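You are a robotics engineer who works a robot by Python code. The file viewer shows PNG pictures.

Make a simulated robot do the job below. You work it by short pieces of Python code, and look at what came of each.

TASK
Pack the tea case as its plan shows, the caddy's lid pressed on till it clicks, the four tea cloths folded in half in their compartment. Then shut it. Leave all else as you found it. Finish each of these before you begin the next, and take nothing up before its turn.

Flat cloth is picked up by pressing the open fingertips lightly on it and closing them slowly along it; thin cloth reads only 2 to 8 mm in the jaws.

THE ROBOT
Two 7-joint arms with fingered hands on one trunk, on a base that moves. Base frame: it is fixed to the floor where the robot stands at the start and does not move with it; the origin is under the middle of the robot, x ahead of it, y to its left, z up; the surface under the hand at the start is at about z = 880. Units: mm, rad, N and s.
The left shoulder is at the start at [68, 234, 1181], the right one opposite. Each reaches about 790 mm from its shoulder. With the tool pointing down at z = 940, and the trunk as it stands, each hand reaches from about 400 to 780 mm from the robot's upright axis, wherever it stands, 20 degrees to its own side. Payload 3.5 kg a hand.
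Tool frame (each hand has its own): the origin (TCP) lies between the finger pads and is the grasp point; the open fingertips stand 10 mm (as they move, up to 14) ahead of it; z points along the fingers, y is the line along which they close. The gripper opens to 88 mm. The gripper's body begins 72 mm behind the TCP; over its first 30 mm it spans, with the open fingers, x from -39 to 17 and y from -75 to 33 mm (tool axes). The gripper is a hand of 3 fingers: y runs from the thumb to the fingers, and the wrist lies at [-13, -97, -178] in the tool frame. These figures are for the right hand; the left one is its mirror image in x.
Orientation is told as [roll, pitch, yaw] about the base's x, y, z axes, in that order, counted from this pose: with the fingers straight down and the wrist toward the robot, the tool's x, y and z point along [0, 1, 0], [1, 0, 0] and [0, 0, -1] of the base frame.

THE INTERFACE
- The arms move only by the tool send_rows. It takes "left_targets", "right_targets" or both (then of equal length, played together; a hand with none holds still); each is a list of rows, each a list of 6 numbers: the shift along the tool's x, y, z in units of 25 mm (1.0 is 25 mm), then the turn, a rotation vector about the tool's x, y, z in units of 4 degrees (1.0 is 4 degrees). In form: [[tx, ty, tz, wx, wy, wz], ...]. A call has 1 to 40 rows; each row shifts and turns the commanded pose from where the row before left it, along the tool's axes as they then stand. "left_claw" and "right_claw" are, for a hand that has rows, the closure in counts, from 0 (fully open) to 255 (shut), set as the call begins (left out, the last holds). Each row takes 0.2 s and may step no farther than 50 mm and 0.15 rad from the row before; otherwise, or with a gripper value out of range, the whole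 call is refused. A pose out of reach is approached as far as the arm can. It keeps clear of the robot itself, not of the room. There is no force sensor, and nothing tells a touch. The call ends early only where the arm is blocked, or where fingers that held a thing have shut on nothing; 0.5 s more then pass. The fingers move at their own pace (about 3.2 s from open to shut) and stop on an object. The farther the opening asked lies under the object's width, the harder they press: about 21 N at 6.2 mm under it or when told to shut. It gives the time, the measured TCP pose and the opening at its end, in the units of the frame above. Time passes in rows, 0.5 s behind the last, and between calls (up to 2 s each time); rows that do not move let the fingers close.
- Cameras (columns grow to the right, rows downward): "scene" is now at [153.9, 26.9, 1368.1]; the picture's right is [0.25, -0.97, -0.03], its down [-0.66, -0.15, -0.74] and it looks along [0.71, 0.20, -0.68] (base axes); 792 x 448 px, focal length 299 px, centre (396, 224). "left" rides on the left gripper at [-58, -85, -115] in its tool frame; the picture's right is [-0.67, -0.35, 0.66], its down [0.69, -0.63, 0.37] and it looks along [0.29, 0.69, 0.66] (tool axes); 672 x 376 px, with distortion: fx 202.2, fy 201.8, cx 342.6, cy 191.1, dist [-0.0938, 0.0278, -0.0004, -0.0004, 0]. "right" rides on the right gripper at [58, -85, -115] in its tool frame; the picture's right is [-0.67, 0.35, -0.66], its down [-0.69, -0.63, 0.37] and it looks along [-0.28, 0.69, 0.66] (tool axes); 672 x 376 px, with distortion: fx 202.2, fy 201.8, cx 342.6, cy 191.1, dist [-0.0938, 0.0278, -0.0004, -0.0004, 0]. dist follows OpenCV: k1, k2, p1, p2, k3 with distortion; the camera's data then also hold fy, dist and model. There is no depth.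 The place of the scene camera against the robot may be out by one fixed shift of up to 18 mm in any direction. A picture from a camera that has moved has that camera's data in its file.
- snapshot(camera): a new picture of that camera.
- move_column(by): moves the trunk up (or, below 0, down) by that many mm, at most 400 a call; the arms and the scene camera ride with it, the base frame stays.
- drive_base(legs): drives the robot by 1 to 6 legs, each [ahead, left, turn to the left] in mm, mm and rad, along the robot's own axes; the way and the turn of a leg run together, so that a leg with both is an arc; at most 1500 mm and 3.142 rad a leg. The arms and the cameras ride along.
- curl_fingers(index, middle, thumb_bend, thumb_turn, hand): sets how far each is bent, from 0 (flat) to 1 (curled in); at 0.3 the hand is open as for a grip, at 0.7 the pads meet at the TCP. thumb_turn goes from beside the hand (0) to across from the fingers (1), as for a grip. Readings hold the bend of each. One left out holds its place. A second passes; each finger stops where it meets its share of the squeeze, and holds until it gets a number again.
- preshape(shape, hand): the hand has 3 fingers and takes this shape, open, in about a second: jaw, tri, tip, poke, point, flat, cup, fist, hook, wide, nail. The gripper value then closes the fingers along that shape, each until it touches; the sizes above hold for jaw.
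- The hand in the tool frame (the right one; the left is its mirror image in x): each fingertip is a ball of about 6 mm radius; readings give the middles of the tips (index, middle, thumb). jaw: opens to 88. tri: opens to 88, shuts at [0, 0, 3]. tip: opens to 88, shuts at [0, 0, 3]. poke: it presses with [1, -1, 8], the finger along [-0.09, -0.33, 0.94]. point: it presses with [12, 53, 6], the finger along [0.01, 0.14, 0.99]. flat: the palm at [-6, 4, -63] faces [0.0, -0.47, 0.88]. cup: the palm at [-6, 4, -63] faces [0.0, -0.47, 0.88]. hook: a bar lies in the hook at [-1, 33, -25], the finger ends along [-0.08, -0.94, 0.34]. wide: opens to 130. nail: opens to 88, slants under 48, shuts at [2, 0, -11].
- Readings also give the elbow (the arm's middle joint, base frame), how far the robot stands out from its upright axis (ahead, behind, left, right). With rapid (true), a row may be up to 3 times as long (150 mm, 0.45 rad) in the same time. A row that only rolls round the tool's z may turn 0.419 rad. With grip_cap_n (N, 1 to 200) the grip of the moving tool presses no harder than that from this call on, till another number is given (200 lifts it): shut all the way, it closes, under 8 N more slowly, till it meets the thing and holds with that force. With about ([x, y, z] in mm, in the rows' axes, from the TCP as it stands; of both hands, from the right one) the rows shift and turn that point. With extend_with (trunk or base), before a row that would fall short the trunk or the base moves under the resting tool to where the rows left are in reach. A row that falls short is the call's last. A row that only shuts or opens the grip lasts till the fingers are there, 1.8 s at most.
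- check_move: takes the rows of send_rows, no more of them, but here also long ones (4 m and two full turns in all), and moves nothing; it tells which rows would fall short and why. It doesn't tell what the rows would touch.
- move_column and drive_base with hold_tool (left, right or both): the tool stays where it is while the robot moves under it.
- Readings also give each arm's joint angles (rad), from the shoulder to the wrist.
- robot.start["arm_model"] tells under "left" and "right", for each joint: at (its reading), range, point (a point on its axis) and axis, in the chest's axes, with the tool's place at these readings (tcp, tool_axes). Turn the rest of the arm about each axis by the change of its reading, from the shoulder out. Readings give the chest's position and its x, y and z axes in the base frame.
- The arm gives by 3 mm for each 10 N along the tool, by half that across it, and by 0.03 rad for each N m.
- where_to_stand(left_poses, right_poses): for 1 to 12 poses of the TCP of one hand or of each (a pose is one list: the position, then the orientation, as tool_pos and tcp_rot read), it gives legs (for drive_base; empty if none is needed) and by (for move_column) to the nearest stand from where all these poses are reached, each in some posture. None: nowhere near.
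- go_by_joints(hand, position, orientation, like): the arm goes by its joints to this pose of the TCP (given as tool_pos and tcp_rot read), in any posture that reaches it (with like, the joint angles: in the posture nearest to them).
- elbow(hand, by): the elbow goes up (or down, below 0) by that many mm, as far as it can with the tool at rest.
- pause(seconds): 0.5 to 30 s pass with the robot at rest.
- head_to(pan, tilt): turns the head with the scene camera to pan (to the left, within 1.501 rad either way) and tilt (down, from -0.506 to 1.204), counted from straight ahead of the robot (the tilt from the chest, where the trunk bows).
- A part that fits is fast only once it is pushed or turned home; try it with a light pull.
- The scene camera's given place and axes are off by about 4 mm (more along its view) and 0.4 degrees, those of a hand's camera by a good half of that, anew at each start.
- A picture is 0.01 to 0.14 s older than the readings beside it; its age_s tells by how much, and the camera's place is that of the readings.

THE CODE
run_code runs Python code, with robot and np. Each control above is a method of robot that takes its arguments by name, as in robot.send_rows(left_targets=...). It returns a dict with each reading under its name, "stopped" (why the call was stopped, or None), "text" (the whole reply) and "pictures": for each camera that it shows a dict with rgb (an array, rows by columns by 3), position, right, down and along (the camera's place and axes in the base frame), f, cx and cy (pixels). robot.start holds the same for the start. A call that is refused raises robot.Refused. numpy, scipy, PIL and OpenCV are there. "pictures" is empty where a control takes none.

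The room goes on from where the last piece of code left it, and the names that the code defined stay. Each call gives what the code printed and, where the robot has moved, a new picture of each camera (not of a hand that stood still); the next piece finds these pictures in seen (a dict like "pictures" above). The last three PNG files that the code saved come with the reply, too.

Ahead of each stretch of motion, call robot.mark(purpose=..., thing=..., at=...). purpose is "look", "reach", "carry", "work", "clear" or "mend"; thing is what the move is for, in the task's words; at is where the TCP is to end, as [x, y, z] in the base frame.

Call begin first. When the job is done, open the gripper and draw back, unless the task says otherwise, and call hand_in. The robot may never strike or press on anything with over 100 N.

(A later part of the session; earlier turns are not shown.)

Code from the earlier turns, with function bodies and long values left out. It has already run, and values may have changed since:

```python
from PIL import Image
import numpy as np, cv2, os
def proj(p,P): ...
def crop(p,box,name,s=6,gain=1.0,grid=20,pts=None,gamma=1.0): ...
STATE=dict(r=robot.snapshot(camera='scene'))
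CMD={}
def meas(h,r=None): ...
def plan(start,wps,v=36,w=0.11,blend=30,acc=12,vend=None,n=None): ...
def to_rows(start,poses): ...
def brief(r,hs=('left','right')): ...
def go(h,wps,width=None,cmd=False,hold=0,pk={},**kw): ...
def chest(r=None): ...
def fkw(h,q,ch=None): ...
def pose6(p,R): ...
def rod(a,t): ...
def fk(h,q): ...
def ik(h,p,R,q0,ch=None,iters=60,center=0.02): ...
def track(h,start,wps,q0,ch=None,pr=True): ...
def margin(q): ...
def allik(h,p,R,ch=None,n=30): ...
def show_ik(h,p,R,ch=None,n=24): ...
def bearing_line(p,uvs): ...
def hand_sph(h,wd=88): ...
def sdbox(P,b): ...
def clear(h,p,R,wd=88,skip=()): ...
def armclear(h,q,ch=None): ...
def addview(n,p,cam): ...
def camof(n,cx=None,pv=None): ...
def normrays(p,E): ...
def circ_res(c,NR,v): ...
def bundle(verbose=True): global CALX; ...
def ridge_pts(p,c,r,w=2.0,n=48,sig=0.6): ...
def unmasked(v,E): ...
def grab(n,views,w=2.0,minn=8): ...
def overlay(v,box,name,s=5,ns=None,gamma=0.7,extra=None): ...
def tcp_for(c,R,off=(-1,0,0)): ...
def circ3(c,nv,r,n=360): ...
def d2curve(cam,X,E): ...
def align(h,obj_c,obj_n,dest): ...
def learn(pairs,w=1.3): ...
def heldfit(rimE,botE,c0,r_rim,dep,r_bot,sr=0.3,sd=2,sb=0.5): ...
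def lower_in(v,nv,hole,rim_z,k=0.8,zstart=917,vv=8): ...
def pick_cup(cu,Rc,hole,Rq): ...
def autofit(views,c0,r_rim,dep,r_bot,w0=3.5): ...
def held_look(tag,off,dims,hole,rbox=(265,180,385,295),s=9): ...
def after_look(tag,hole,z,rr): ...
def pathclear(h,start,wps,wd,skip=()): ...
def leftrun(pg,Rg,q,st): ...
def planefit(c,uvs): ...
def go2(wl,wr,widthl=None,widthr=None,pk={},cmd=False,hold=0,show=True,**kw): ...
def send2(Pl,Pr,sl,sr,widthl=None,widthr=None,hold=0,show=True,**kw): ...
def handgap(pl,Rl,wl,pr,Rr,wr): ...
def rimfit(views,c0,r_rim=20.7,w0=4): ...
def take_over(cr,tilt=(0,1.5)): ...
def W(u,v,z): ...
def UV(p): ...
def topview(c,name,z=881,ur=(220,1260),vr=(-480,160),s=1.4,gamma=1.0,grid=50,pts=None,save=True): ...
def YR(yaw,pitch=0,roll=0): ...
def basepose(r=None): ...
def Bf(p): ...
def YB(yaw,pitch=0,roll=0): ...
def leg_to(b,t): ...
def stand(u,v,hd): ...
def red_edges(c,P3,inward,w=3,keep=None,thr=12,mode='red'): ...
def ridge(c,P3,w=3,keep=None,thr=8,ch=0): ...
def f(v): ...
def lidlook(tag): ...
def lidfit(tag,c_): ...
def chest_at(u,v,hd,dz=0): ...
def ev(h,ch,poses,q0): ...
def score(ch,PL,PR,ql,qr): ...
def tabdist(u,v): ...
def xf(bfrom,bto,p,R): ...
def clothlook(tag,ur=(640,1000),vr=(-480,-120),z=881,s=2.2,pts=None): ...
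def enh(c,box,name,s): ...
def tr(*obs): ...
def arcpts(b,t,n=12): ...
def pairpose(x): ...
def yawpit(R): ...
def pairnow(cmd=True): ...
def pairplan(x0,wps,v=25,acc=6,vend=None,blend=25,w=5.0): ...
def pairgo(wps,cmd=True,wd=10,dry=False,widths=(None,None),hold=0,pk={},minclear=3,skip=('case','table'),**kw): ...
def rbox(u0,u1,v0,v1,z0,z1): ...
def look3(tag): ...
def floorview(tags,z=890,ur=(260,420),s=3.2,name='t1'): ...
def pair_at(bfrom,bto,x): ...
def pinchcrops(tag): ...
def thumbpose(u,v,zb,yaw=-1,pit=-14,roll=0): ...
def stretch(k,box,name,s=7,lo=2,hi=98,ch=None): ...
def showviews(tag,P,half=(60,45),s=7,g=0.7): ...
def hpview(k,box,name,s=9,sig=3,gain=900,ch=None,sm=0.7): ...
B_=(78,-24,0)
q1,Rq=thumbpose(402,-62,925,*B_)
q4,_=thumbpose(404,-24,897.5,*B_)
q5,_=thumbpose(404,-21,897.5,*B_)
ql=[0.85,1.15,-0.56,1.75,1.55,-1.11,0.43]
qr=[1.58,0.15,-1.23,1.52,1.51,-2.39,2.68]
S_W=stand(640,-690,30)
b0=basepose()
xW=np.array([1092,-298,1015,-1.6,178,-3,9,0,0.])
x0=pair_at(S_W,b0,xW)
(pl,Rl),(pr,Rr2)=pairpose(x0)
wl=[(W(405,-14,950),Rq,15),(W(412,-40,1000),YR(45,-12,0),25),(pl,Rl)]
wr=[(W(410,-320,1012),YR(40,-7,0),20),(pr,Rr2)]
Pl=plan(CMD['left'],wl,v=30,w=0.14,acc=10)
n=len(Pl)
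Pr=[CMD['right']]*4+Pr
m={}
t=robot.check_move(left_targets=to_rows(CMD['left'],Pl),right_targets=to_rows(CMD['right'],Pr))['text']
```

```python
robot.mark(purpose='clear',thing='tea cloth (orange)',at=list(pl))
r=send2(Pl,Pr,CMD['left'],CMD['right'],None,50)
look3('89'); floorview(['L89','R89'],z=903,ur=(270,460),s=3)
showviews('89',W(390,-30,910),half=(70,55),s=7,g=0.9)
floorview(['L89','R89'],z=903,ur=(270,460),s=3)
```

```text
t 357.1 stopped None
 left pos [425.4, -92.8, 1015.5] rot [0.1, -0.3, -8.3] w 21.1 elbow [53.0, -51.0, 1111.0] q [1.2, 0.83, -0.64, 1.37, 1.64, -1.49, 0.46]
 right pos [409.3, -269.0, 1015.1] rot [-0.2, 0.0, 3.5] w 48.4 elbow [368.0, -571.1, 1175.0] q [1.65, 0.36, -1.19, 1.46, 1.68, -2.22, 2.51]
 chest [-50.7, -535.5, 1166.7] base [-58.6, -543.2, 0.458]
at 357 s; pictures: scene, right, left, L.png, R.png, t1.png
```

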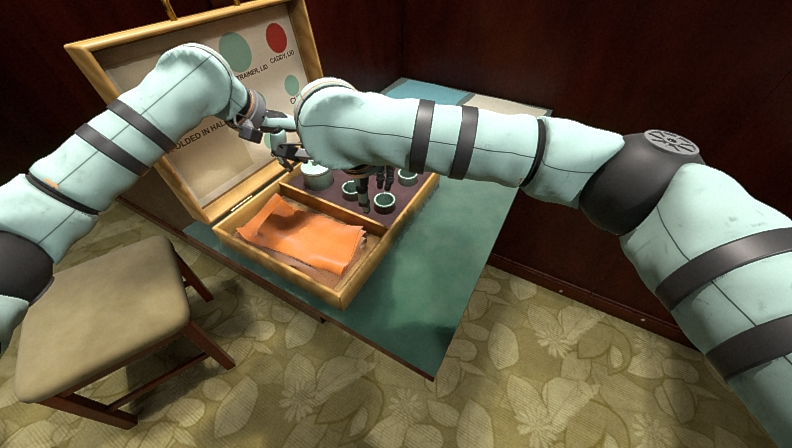

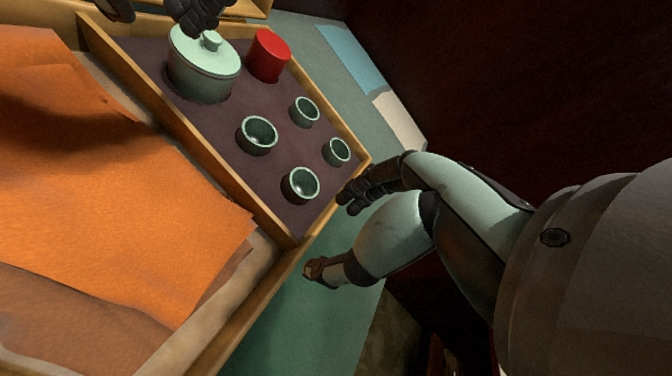

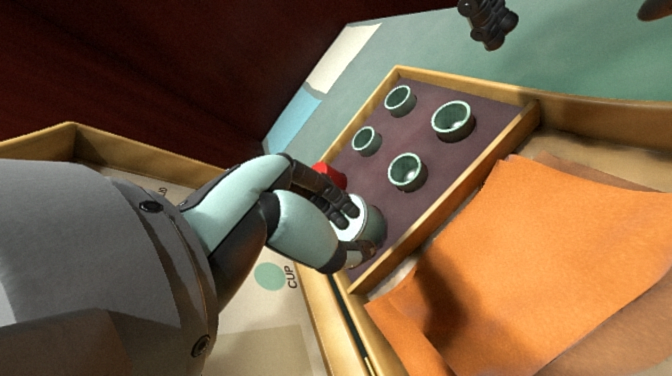

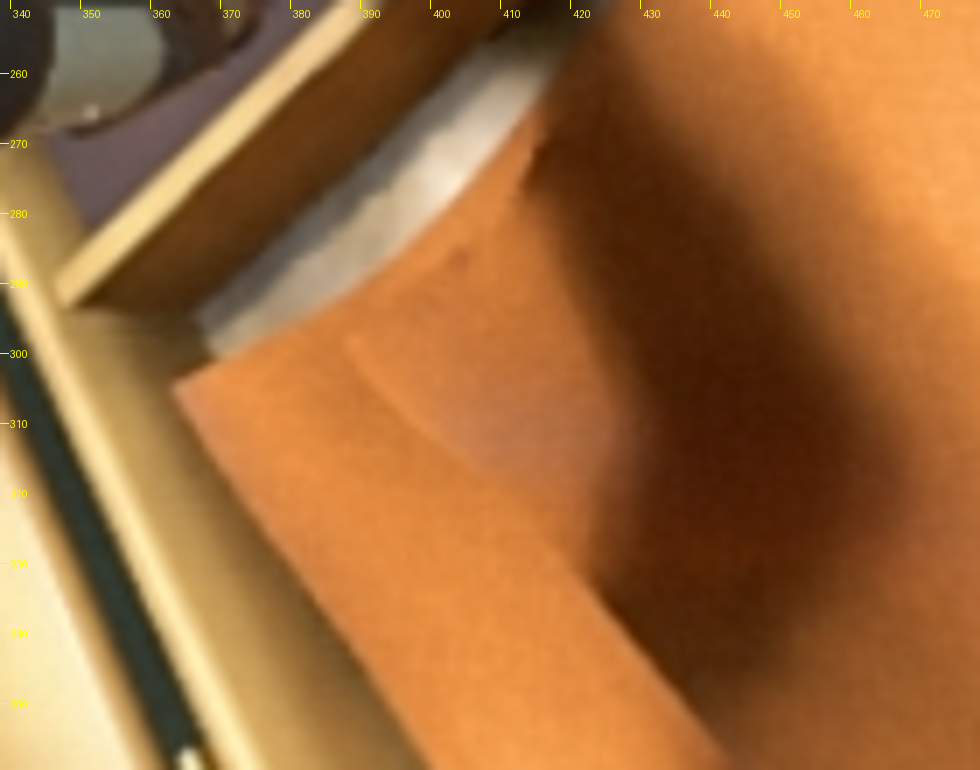

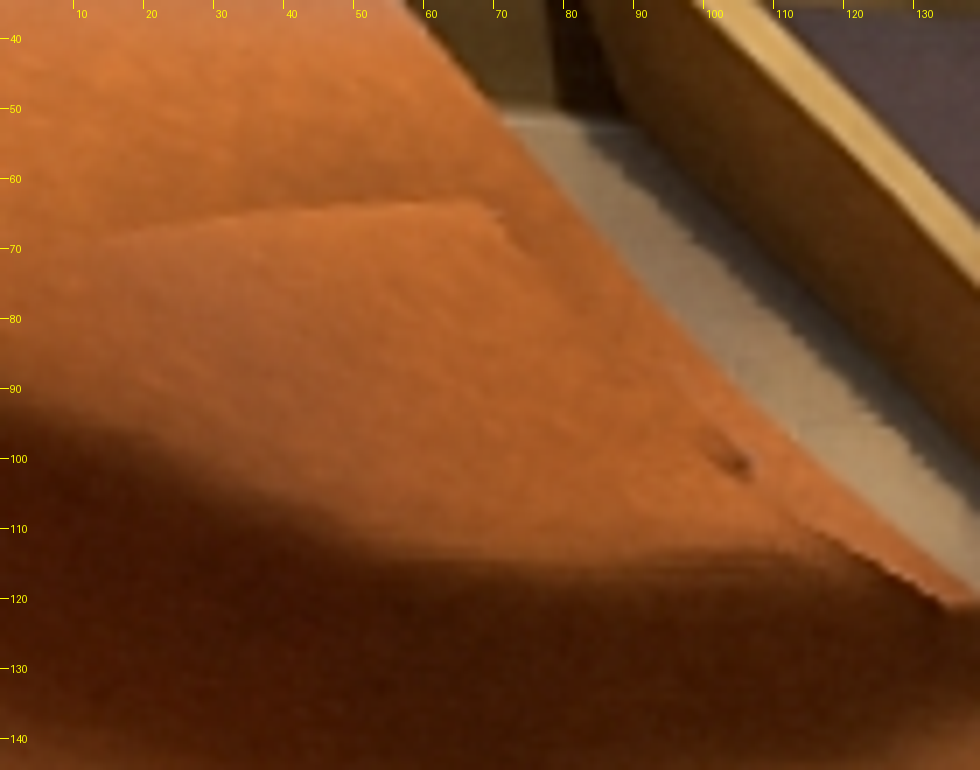

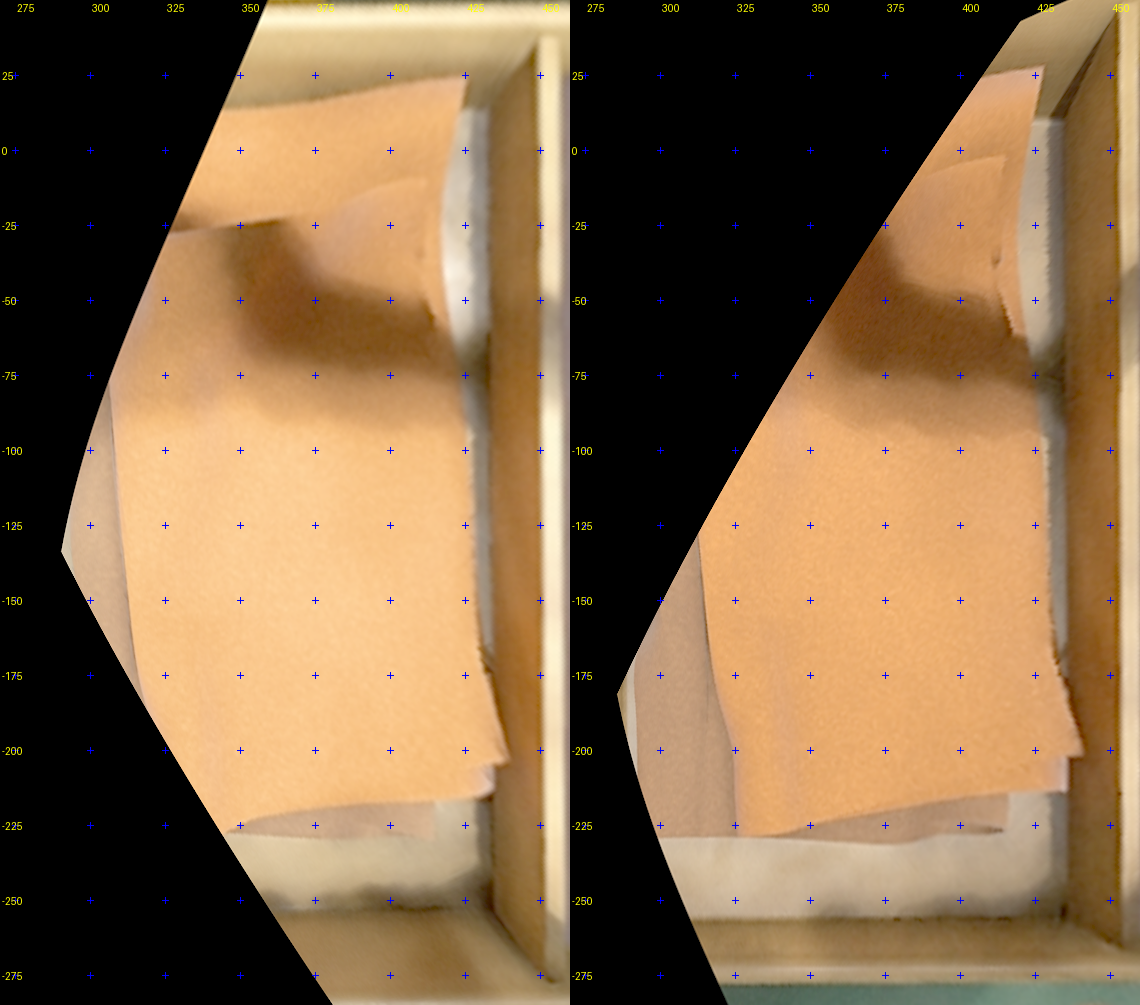

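```python
b0=basepose(); M1=stand(205,-690,30)
legs=[leg_to(b0,M1),leg_to(M1,S_W)]; print(legs)
for a,b in ((b0,M1),(M1,S_W)): print(min(tabdist(*UV(np.r_[q[:2],0])[:2]) for q in arcpts(a,b,30)))
robot.mark(purpose='reach',thing='tea cloth (white)',at=list(W(1092,-298,1015)))
r=robot.drive_base(legs=legs); STATE['r']=r; print(r['text'].split('\n')[0]); brief(r)
CMD['left']=meas('left'); CMD['right']=meas('right'); print(pairnow(False).round(1))
clothlook('90',ur=(920,1240),vr=(-460,-130),s=1.8)
```

```text
[[130.42753388918257, -240.7914907336894, 0.008875574908483064], [376.7210506462308, -217.49999999999991, 0.0]]
240.22522650381458
246.9999999999999
t: 361.7
t 361.7 stopped None
 left pos [1073.8, -265.2, 1014.2] rot [-0.2, -0.2, -7.6] w 21.1 elbow [700.0, -228.0, 1110.0] q [1.2, 0.83, -0.64, 1.37, 1.65, -1.49, 0.45]
 right pos [1060.0, -442.1, 1014.3] rot [-0.2, 0.1, 4.2] w 48.4 elbow [1021.0, -744.0, 1175.0] q [1.65, 0.36, -1.19, 1.46, 1.69, -2.22, 2.51]
 chest [603.3, -713.6, 1166.7] base [597.0, -716.2, 0.472]
[1085.2 -292.6 1014.2   -1.2  177.4   -3.2    8.6   -0.    -0.1]
at 362 s; pictures: scene, right, left, t1.png
```

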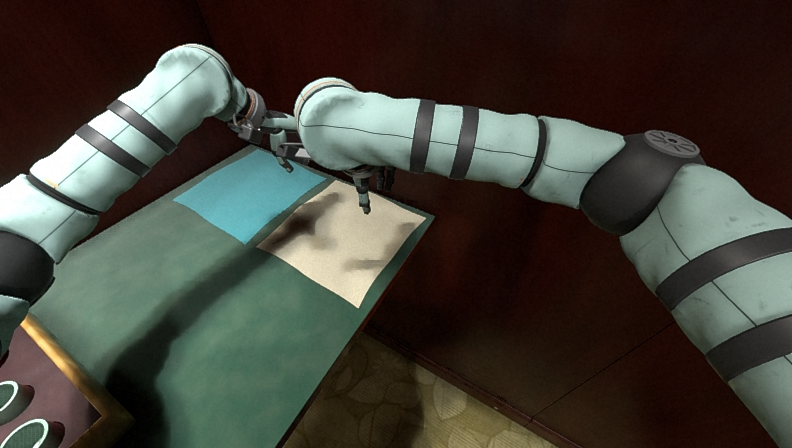

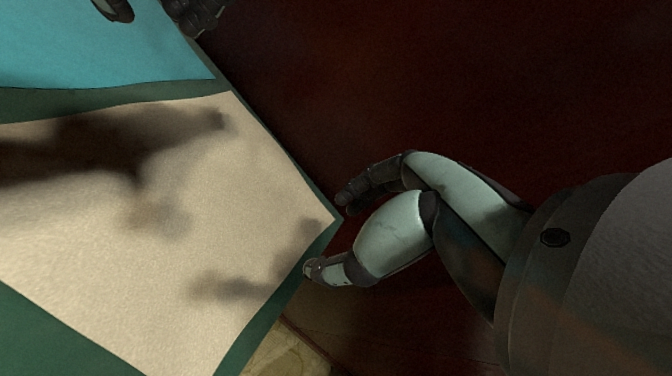

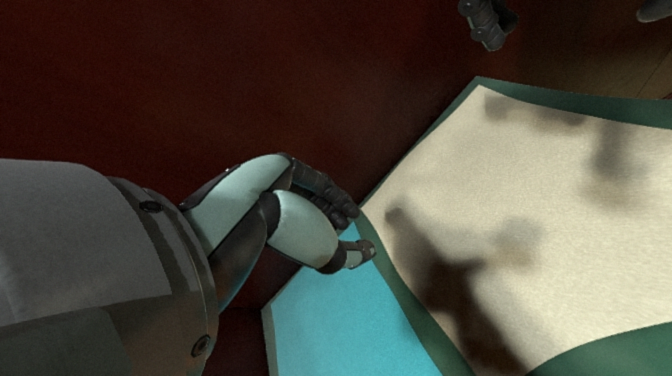

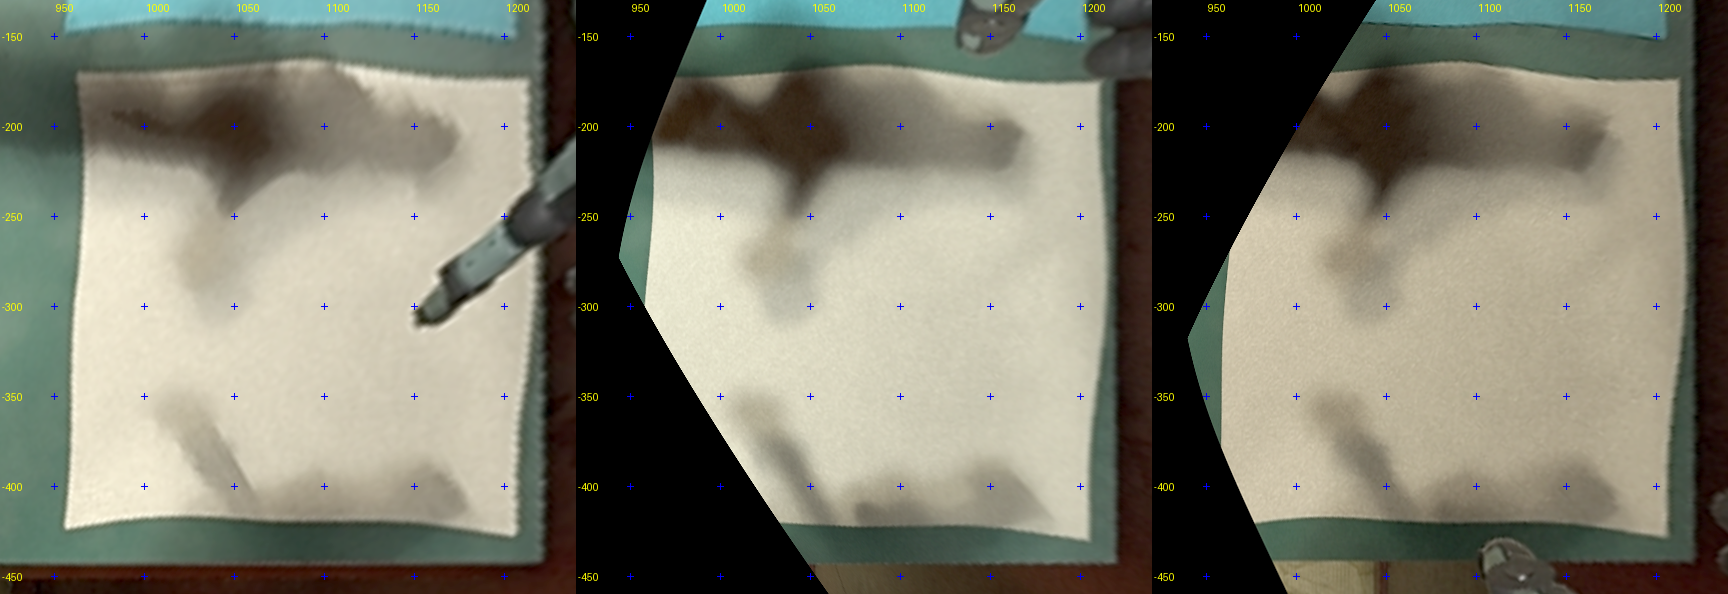

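```python
xW=np.array([1091,-293,889.2,-1.6,180,-4,6,0,0.])
robot.mark(purpose='reach',thing='tea cloth (white)',at=list(W(1091,-293,889)))
a=xW.copy(); a[2]=915
r=pairgo([tuple(a)+(8,),tuple(xW)],wd=50,widths=(50,50),pk=dict(v=22,acc=8,vend=2.5),grip_cap_n=12)
for h in('left','right'): print(h,(UV(meas(h)[0])-UV(CMD[h][0])).round(1),r[h+'_fingertips'],r[h+'_width'],np.round(yawpit(meas(h)[1]),1))
look3('91'); pinchcrops('91')
```

```text
rows 11 gap 32 {}
every row is in reach
t 364.1 stopped None
 left pos [1079.3, -264.7, 890.2] rot [0.0, 0.1, -8.7] w 48.9 elbow [696.0, -249.0, 1050.0] q [1.03, 0.7, -0.67, 1.24, 1.45, -1.24, 0.24]
 right pos [1064.2, -444.5, 891.2] rot [-0.1, -0.2, 1.4] w 48.7 elbow [1010.0, -744.0, 1103.0] q [1.44, 0.28, -1.31, 1.36, 1.37, -2.01, 2.48]
 chest [601.8, -713.8, 1166.8] base [596.9, -716.1, 0.472]
left [-0.9 -0.1  1. ] [[-5.4, 31.2, 2.6], [9.3, 30.9, 3.4], [-0.5, -31.9, 2.5]] 48.9 [-5.5  0.1]
right [-0.8 -0.5  2. ] [[5.1, 31.2, 2.9], [-9.2, 31.7, 3.3], [0.6, -31.5, 3.0]] 48.7 [ 4.6 -0.2]
at 364 s; pictures: scene, right, left, t.png
```

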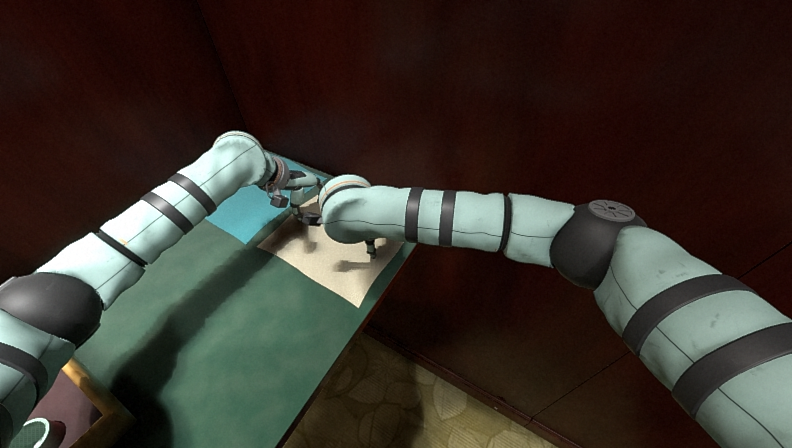

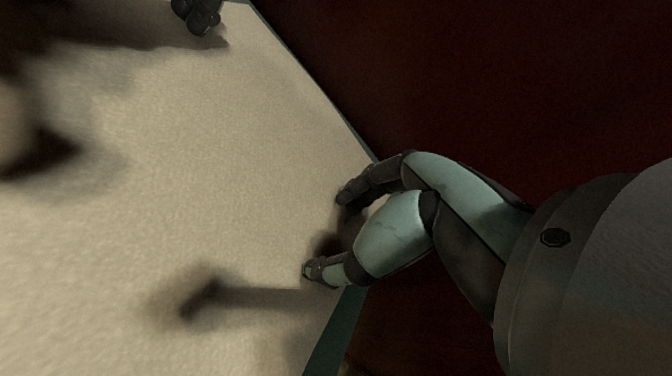

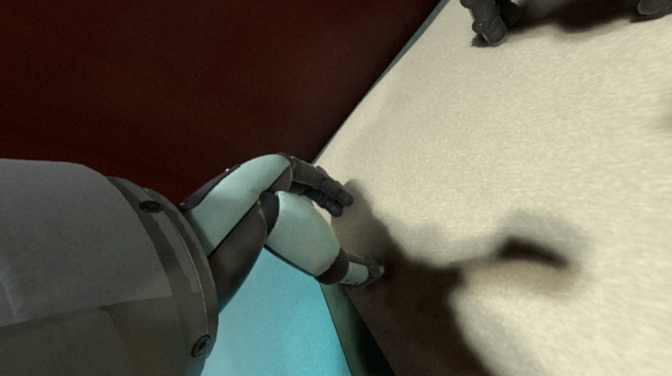

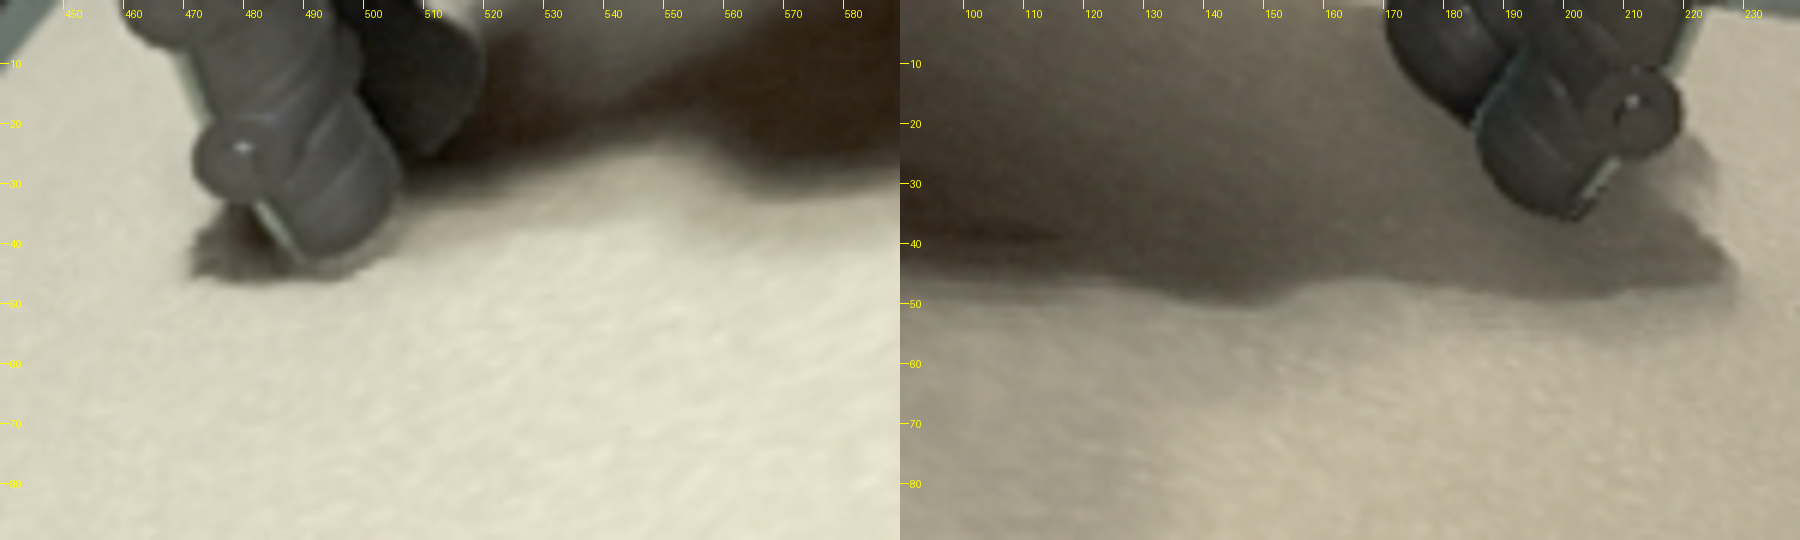

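```python
robot.mark(purpose='work',thing='tea cloth (white): pinch the centre line',at=list(W(1091,-293,889)))
sl,sr=CMD['left'],CMD['right']
Pl=[(sl[0]+[0,0,-1.0],sl[1])]; Pr=[sr]
r=send2(Pl,Pr,sl,sr,16,16,hold=6,grip_cap_n=12)
for h in('left','right'): print(h,(UV(meas(h)[0])-UV(CMD[h][0])).round(1),r[h+'_fingertips'],r[h+'_width'])
look3('92'); pinchcrops('92')
clothlook('92',ur=(920,1240),vr=(-460,-130),s=1.8)
```

```text
t 366.0 stopped None
 left pos [1079.3, -264.6, 889.4] rot [0.0, 0.2, -8.7] w 10.9 elbow [696.0, -249.0, 1050.0] q [1.03, 0.7, -0.67, 1.24, 1.45, -1.24, 0.24]
 right pos [1063.9, -444.2, 890.1] rot [-0.1, -0.1, 1.0] w 12.0 elbow [1009.0, -743.0, 1103.0] q [1.44, 0.27, -1.31, 1.35, 1.38, -2.01, 2.48]
 chest [601.8, -713.9, 1166.7] base [596.9, -716.1, 0.472]
left [-0.9  0.   1.2] [[-5.1, 7.1, 2.4], [8.8, 9.8, 1.7], [-0.3, -7.4, 0.7]] 10.9
right [-1.1 -0.2  0.9] [[4.2, 6.5, 2.1], [-8.7, 9.6, 2.2], [0.9, -6.9, 0.9]] 12.0
at 366 s; pictures: scene, right, left, t.png, t1.png
```

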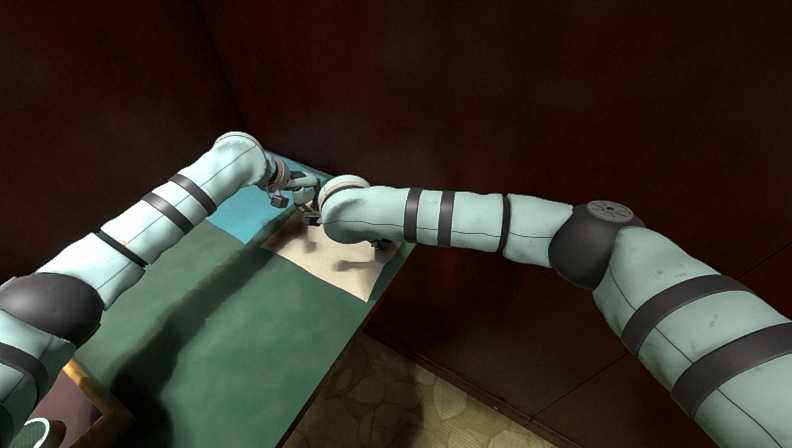

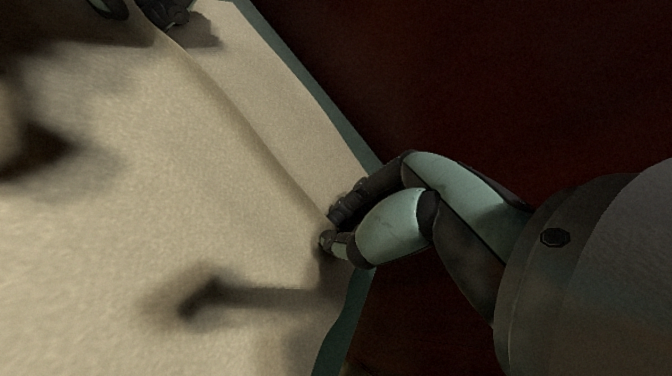

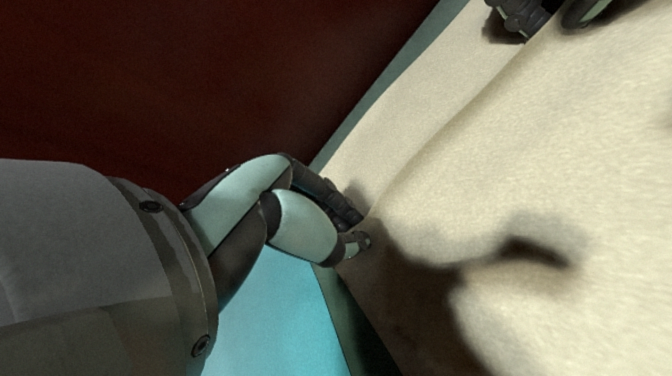

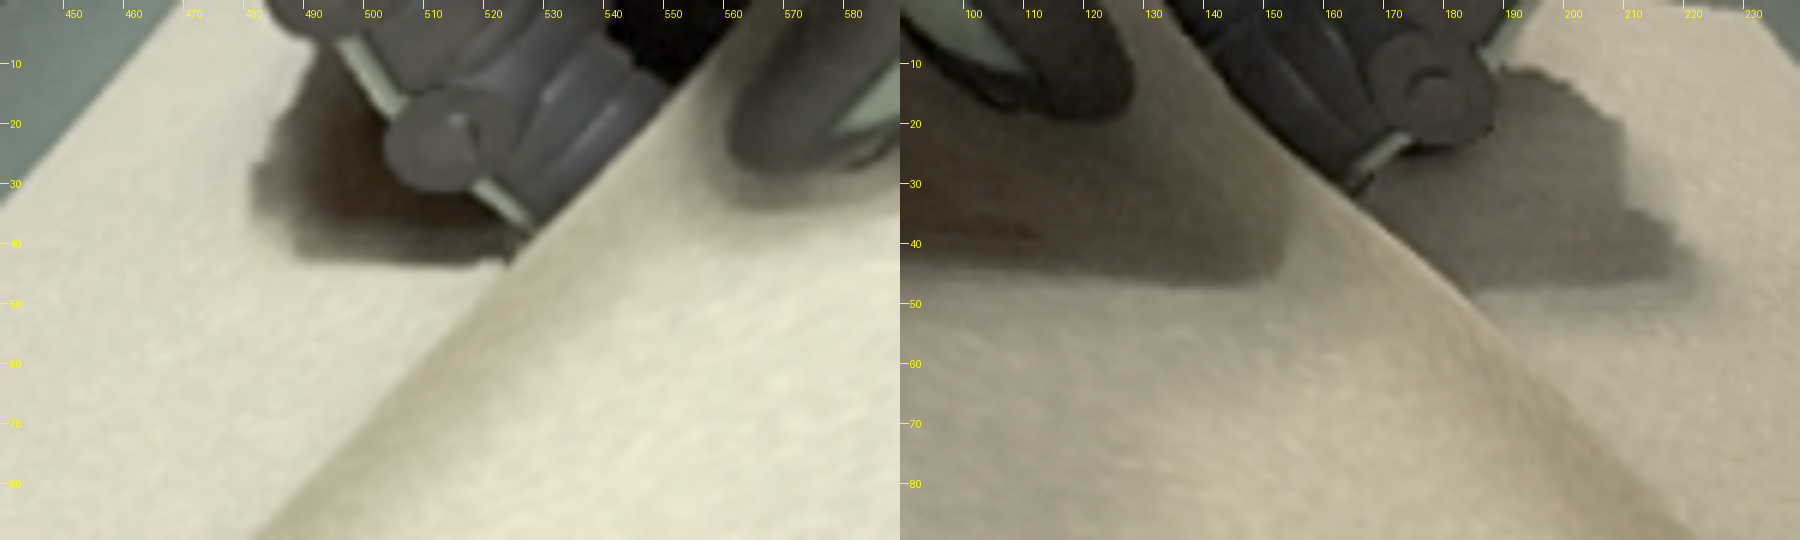

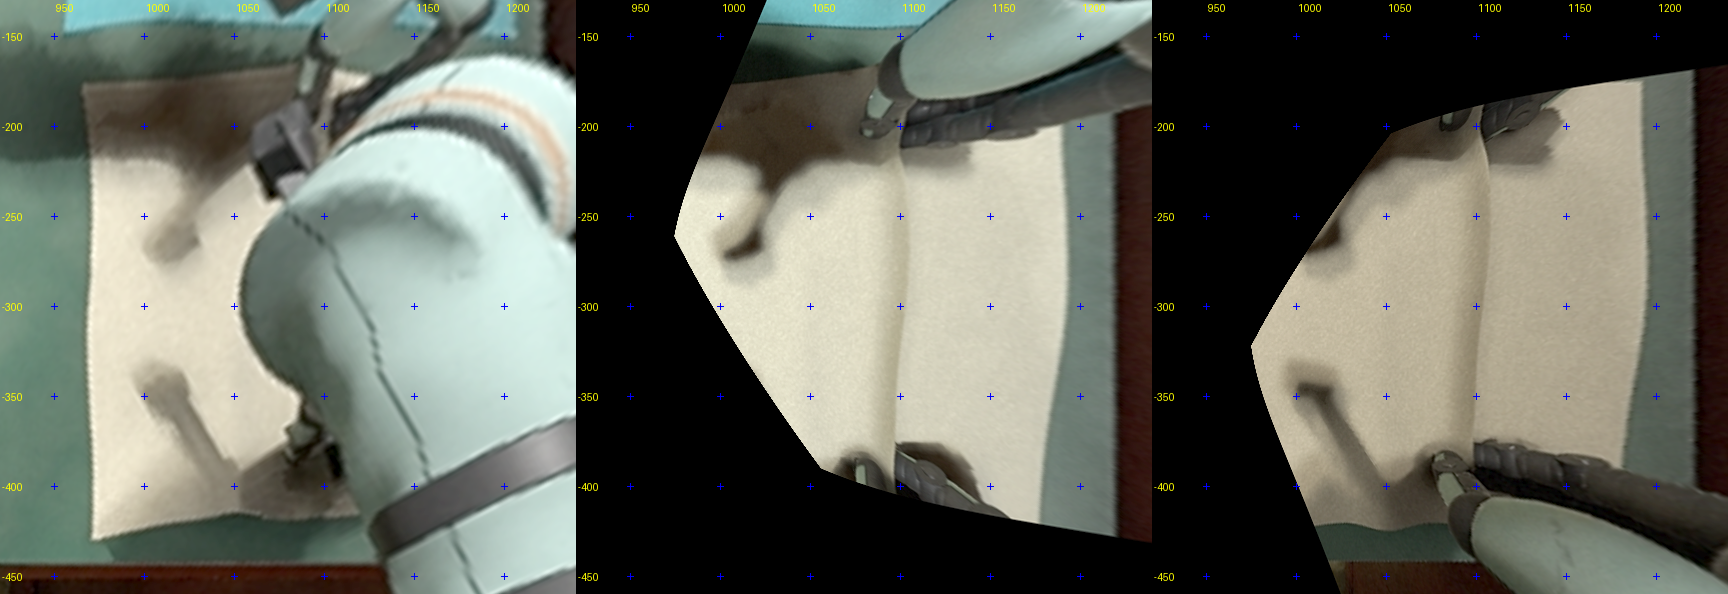

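```python
r=STATE['r']; TP={h:meas(h)[0]+np.array(r[h+'_fingertips'])@meas(h)[1].T for h in('left','right')}
print({h:[UV(p).round(1).tolist() for p in TP[h]] for h in TP})
ims=[]
crop(camof('L92'),(470,0,620,80),'t',s=6,gamma=0.7,grid=10,pts=proj(camof('L92'),TP['right'])); ims.append(np.array(Image.open('t.png')))
crop(camof('R92'),(70,0,220,80),'t',s=6,gamma=0.7,grid=10,pts=proj(camof('R92'),TP['left'])); ims.append(np.array(Image.open('t.png')))
Image.fromarray(np.hstack(ims)).save('t.png'); ims=[]
crop(camof('L92'),(310,180,410,280),'t1',s=8,gamma=0.55,grid=10,pts=proj(camof('L92'),TP['left'])); ims.append(np.array(Image.open('t1.png')))
crop(camof('R92'),(280,180,380,280),'t1',s=8,gamma=0.55,grid=10,pts=proj(camof('R92'),TP['right'])); ims.append(np.array(Image.open('t1.png')))
Image.fromarray(np.hstack(ims)).save('t1.png')
print(r['left_bend'],r['right_bend'])
```

```text
{'left': [[1099.1, -208.7, 887.0], [1103.2, -195.2, 887.7], [1085.2, -202.6, 888.7]], 'right': [[1093.5, -378.5, 888.0], [1097.6, -391.1, 887.9], [1080.4, -382.8, 889.2]]}
[0.7, 0.67, 0.65, 1.0] [0.71, 0.67, 0.65, 1.0]
at 366 s; pictures: t.png, t1.png
```

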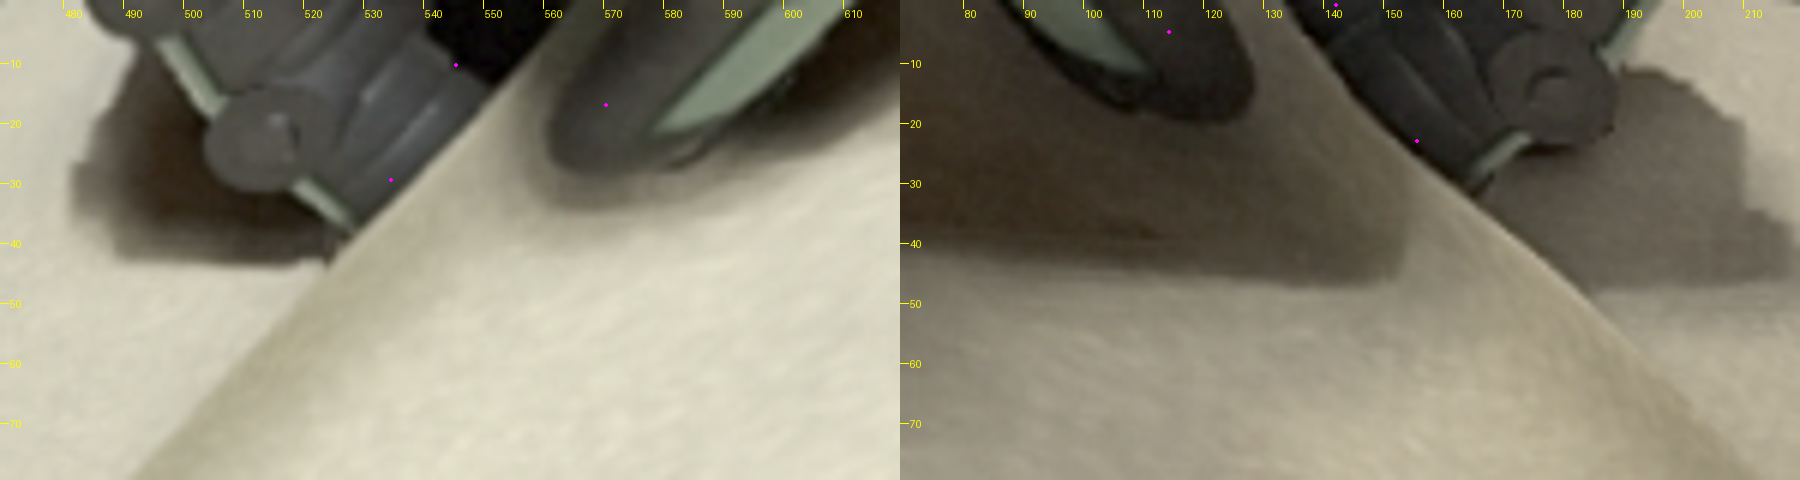

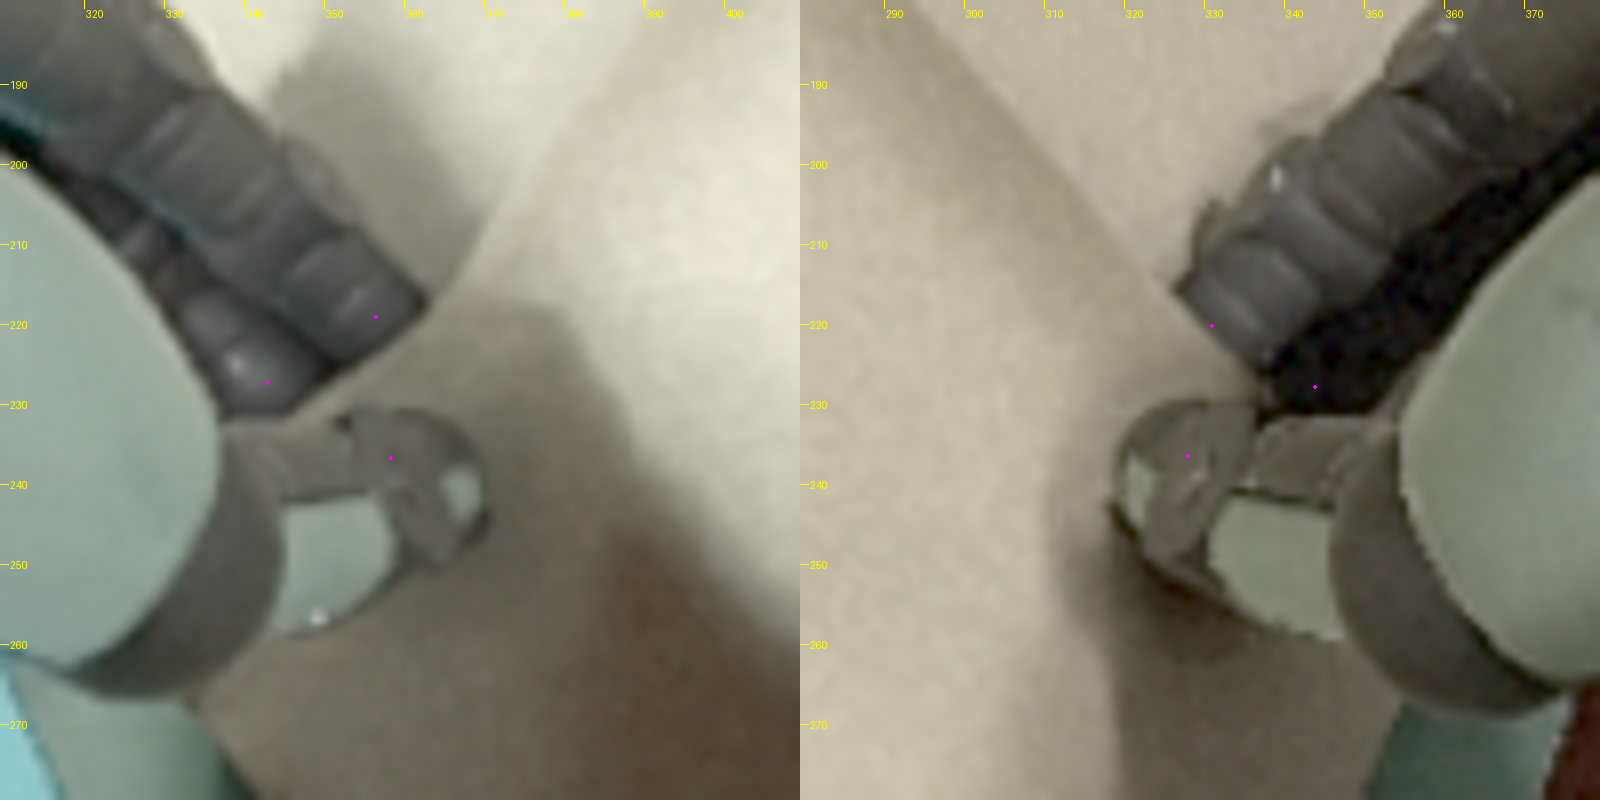

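```python
sl,sr=CMD['left'],CMD['right']
r=send2([sl],[sr],sl,sr,0,0,hold=3,grip_cap_n=10,show=False)
for h in('left','right'): print(h,(UV(meas(h)[0])-UV(CMD[h][0])).round(1),r[h+'_fingertips'],r[h+'_width'])
look3('93')
r=STATE['r']; TP={h:meas(h)[0]+np.array(r[h+'_fingertips'])@meas(h)[1].T for h in('left','right')}
def pinch4(tag):
    r=STATE['r']; TP={h:meas(h)[0]+np.array(r[h+'_fingertips'])@meas(h)[1].T for h in('left','right')}; ims=[]
    crop(camof('L'+tag),(470,0,620,80),'t',s=6,gamma=0.7,grid=10,pts=proj(camof('L'+tag),TP['right'])); ims.append(np.array(Image.open('t.png')))
    crop(camof('R'+tag),(70,0,220,80),'t',s=6,gamma=0.7,grid=10,pts=proj(camof('R'+tag),TP['left'])); ims.append(np.array(Image.open('t.png')))
    top=np.hstack(ims); ims=[]
    crop(camof('L'+tag),(290,180,440,280),'t',s=6,gamma=0.55,grid=10,pts=proj(camof('L'+tag),TP['left'])); ims.append(np.array(Image.open('t.png')))
    crop(camof('R'+tag),(250,180,400,280),'t',s=6,gamma=0.55,grid=10,pts=proj(camof('R'+tag),TP['right'])); ims.append(np.array(Image.open('t.png')))
    Image.fromarray(np.vstack([top,np.hstack(ims)])).save('t.png')
pinch4('93')
```

```text
left [-1.  -0.3  1.4] [[-4.8, 5.6, 2.8], [9.4, 6.0, 1.8], [0.0, -4.4, 0.9]] 5.6
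right [-1.  -0.5  1.1] [[4.9, 6.7, 3.4], [-8.8, 6.1, 2.0], [0.8, -5.7, 0.8]] 6.2
at 368 s; pictures: scene, right, left, t.png
```

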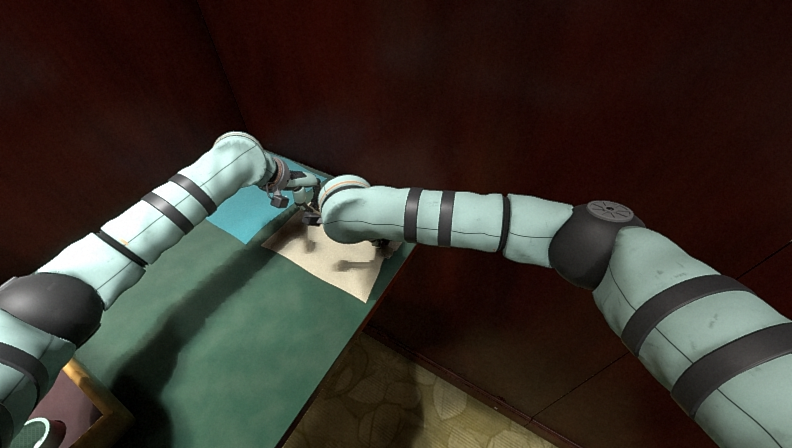

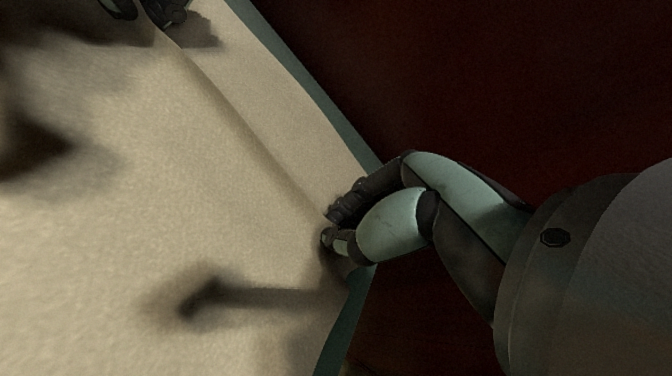

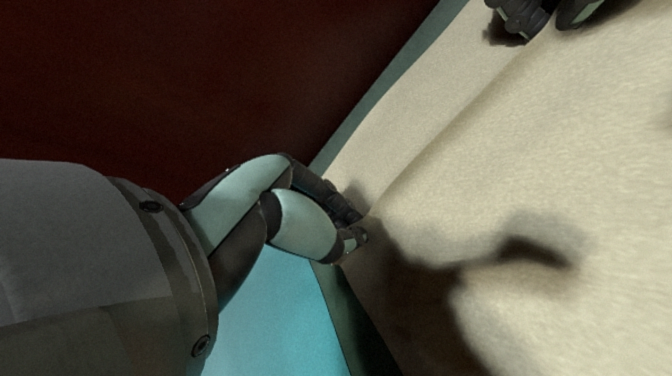

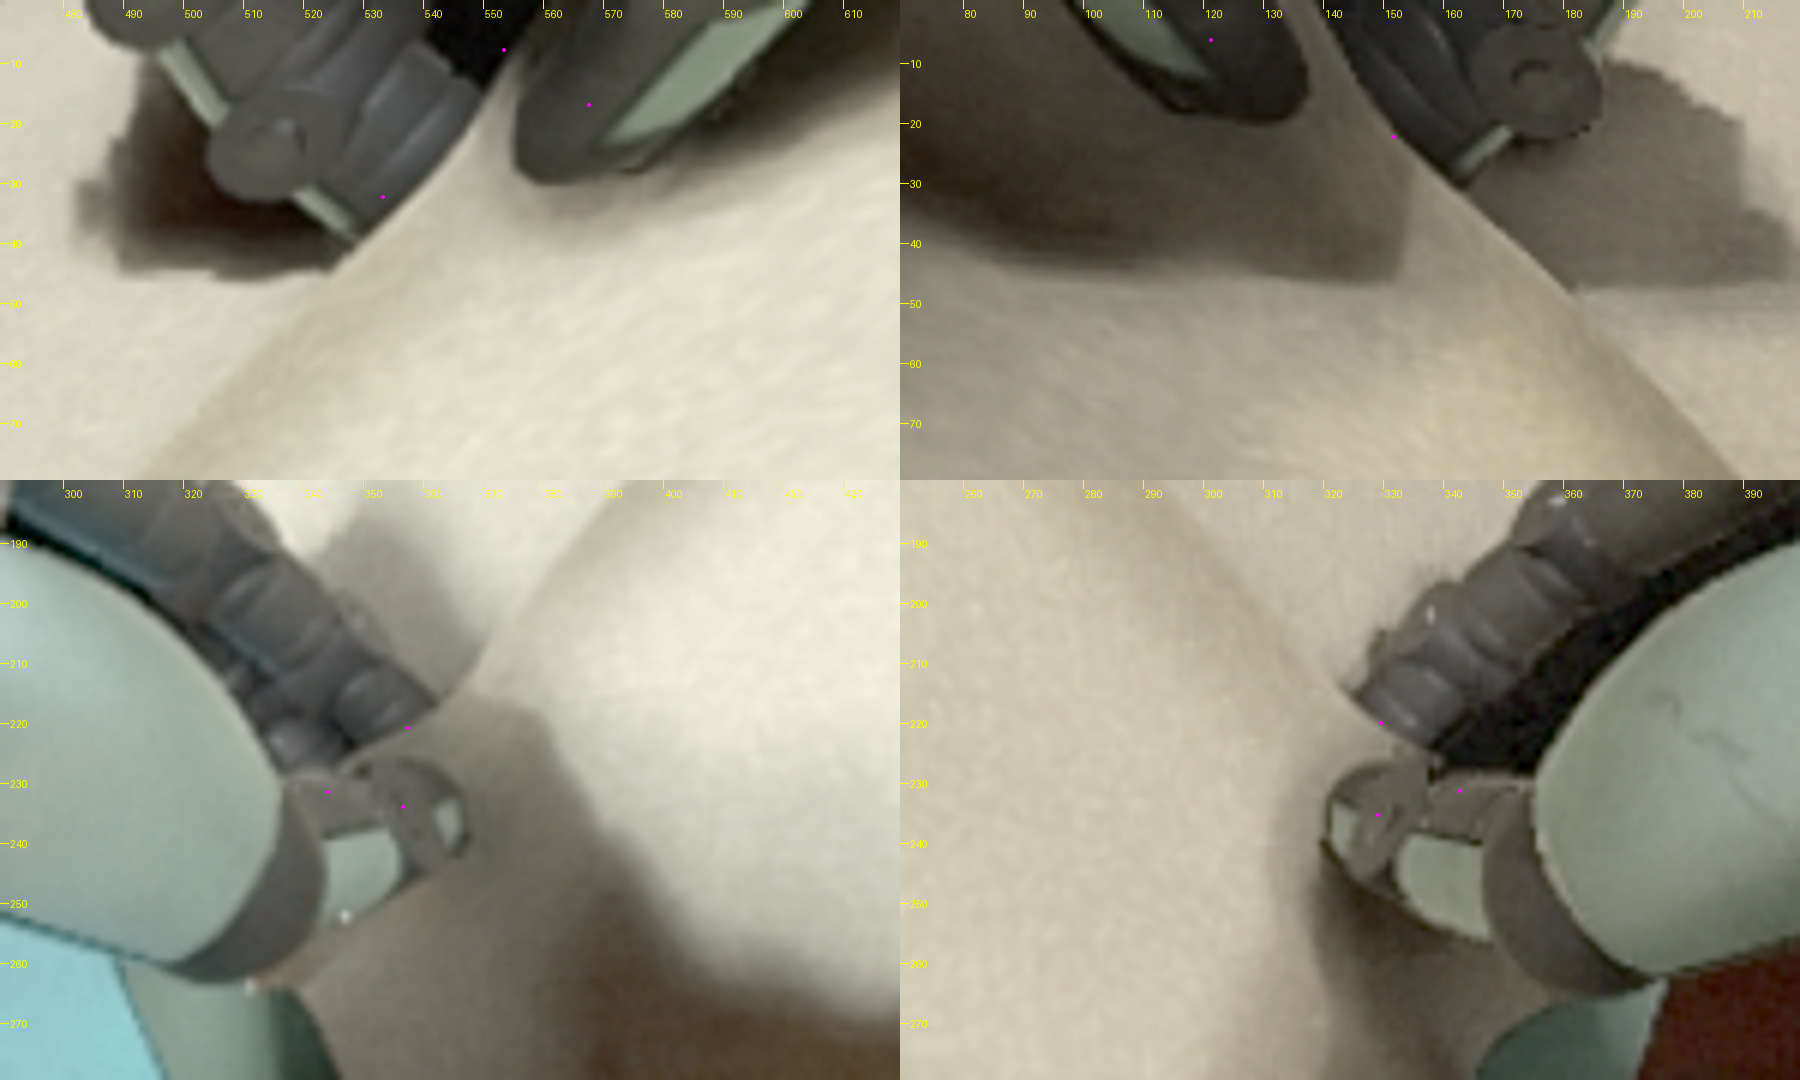

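```python
robot.mark(purpose='carry',thing='tea cloth (white)',at=list(W(1085,-293,940)))
r=pairgo([(1088,-293,940,-1.6,178,-4,6,0,0)],pk=dict(v=10,acc=3))
print(r['left_fingertips'],r['right_fingertips'])
look3('94'); pinch4('94')
```

```text
rows 8 gap 30 {}
every row is in reach
t 369.6 stopped None
 left pos [1075.9, -264.9, 940.3] rot [0.0, 0.2, -8.7] w 2.9 elbow [696.0, -238.0, 1073.0] q [1.09, 0.76, -0.66, 1.32, 1.53, -1.35, 0.33]
 right pos [1060.8, -443.2, 940.2] rot [-0.1, -0.1, 1.0] w 4.9 elbow [1015.0, -742.0, 1130.0] q [1.52, 0.31, -1.26, 1.41, 1.51, -2.13, 2.54]
 chest [601.9, -713.7, 1166.7] base [596.9, -716.2, 0.472]
[[-6.3, 6.4, 4.0], [8.9, 4.1, 2.1], [-1.3, -4.4, 1.3]] [[4.9, 6.7, 3.4], [-8.7, 4.8, 2.5], [-0.6, -6.6, 1.2]]
at 370 s; pictures: scene, right, left, t.png
```

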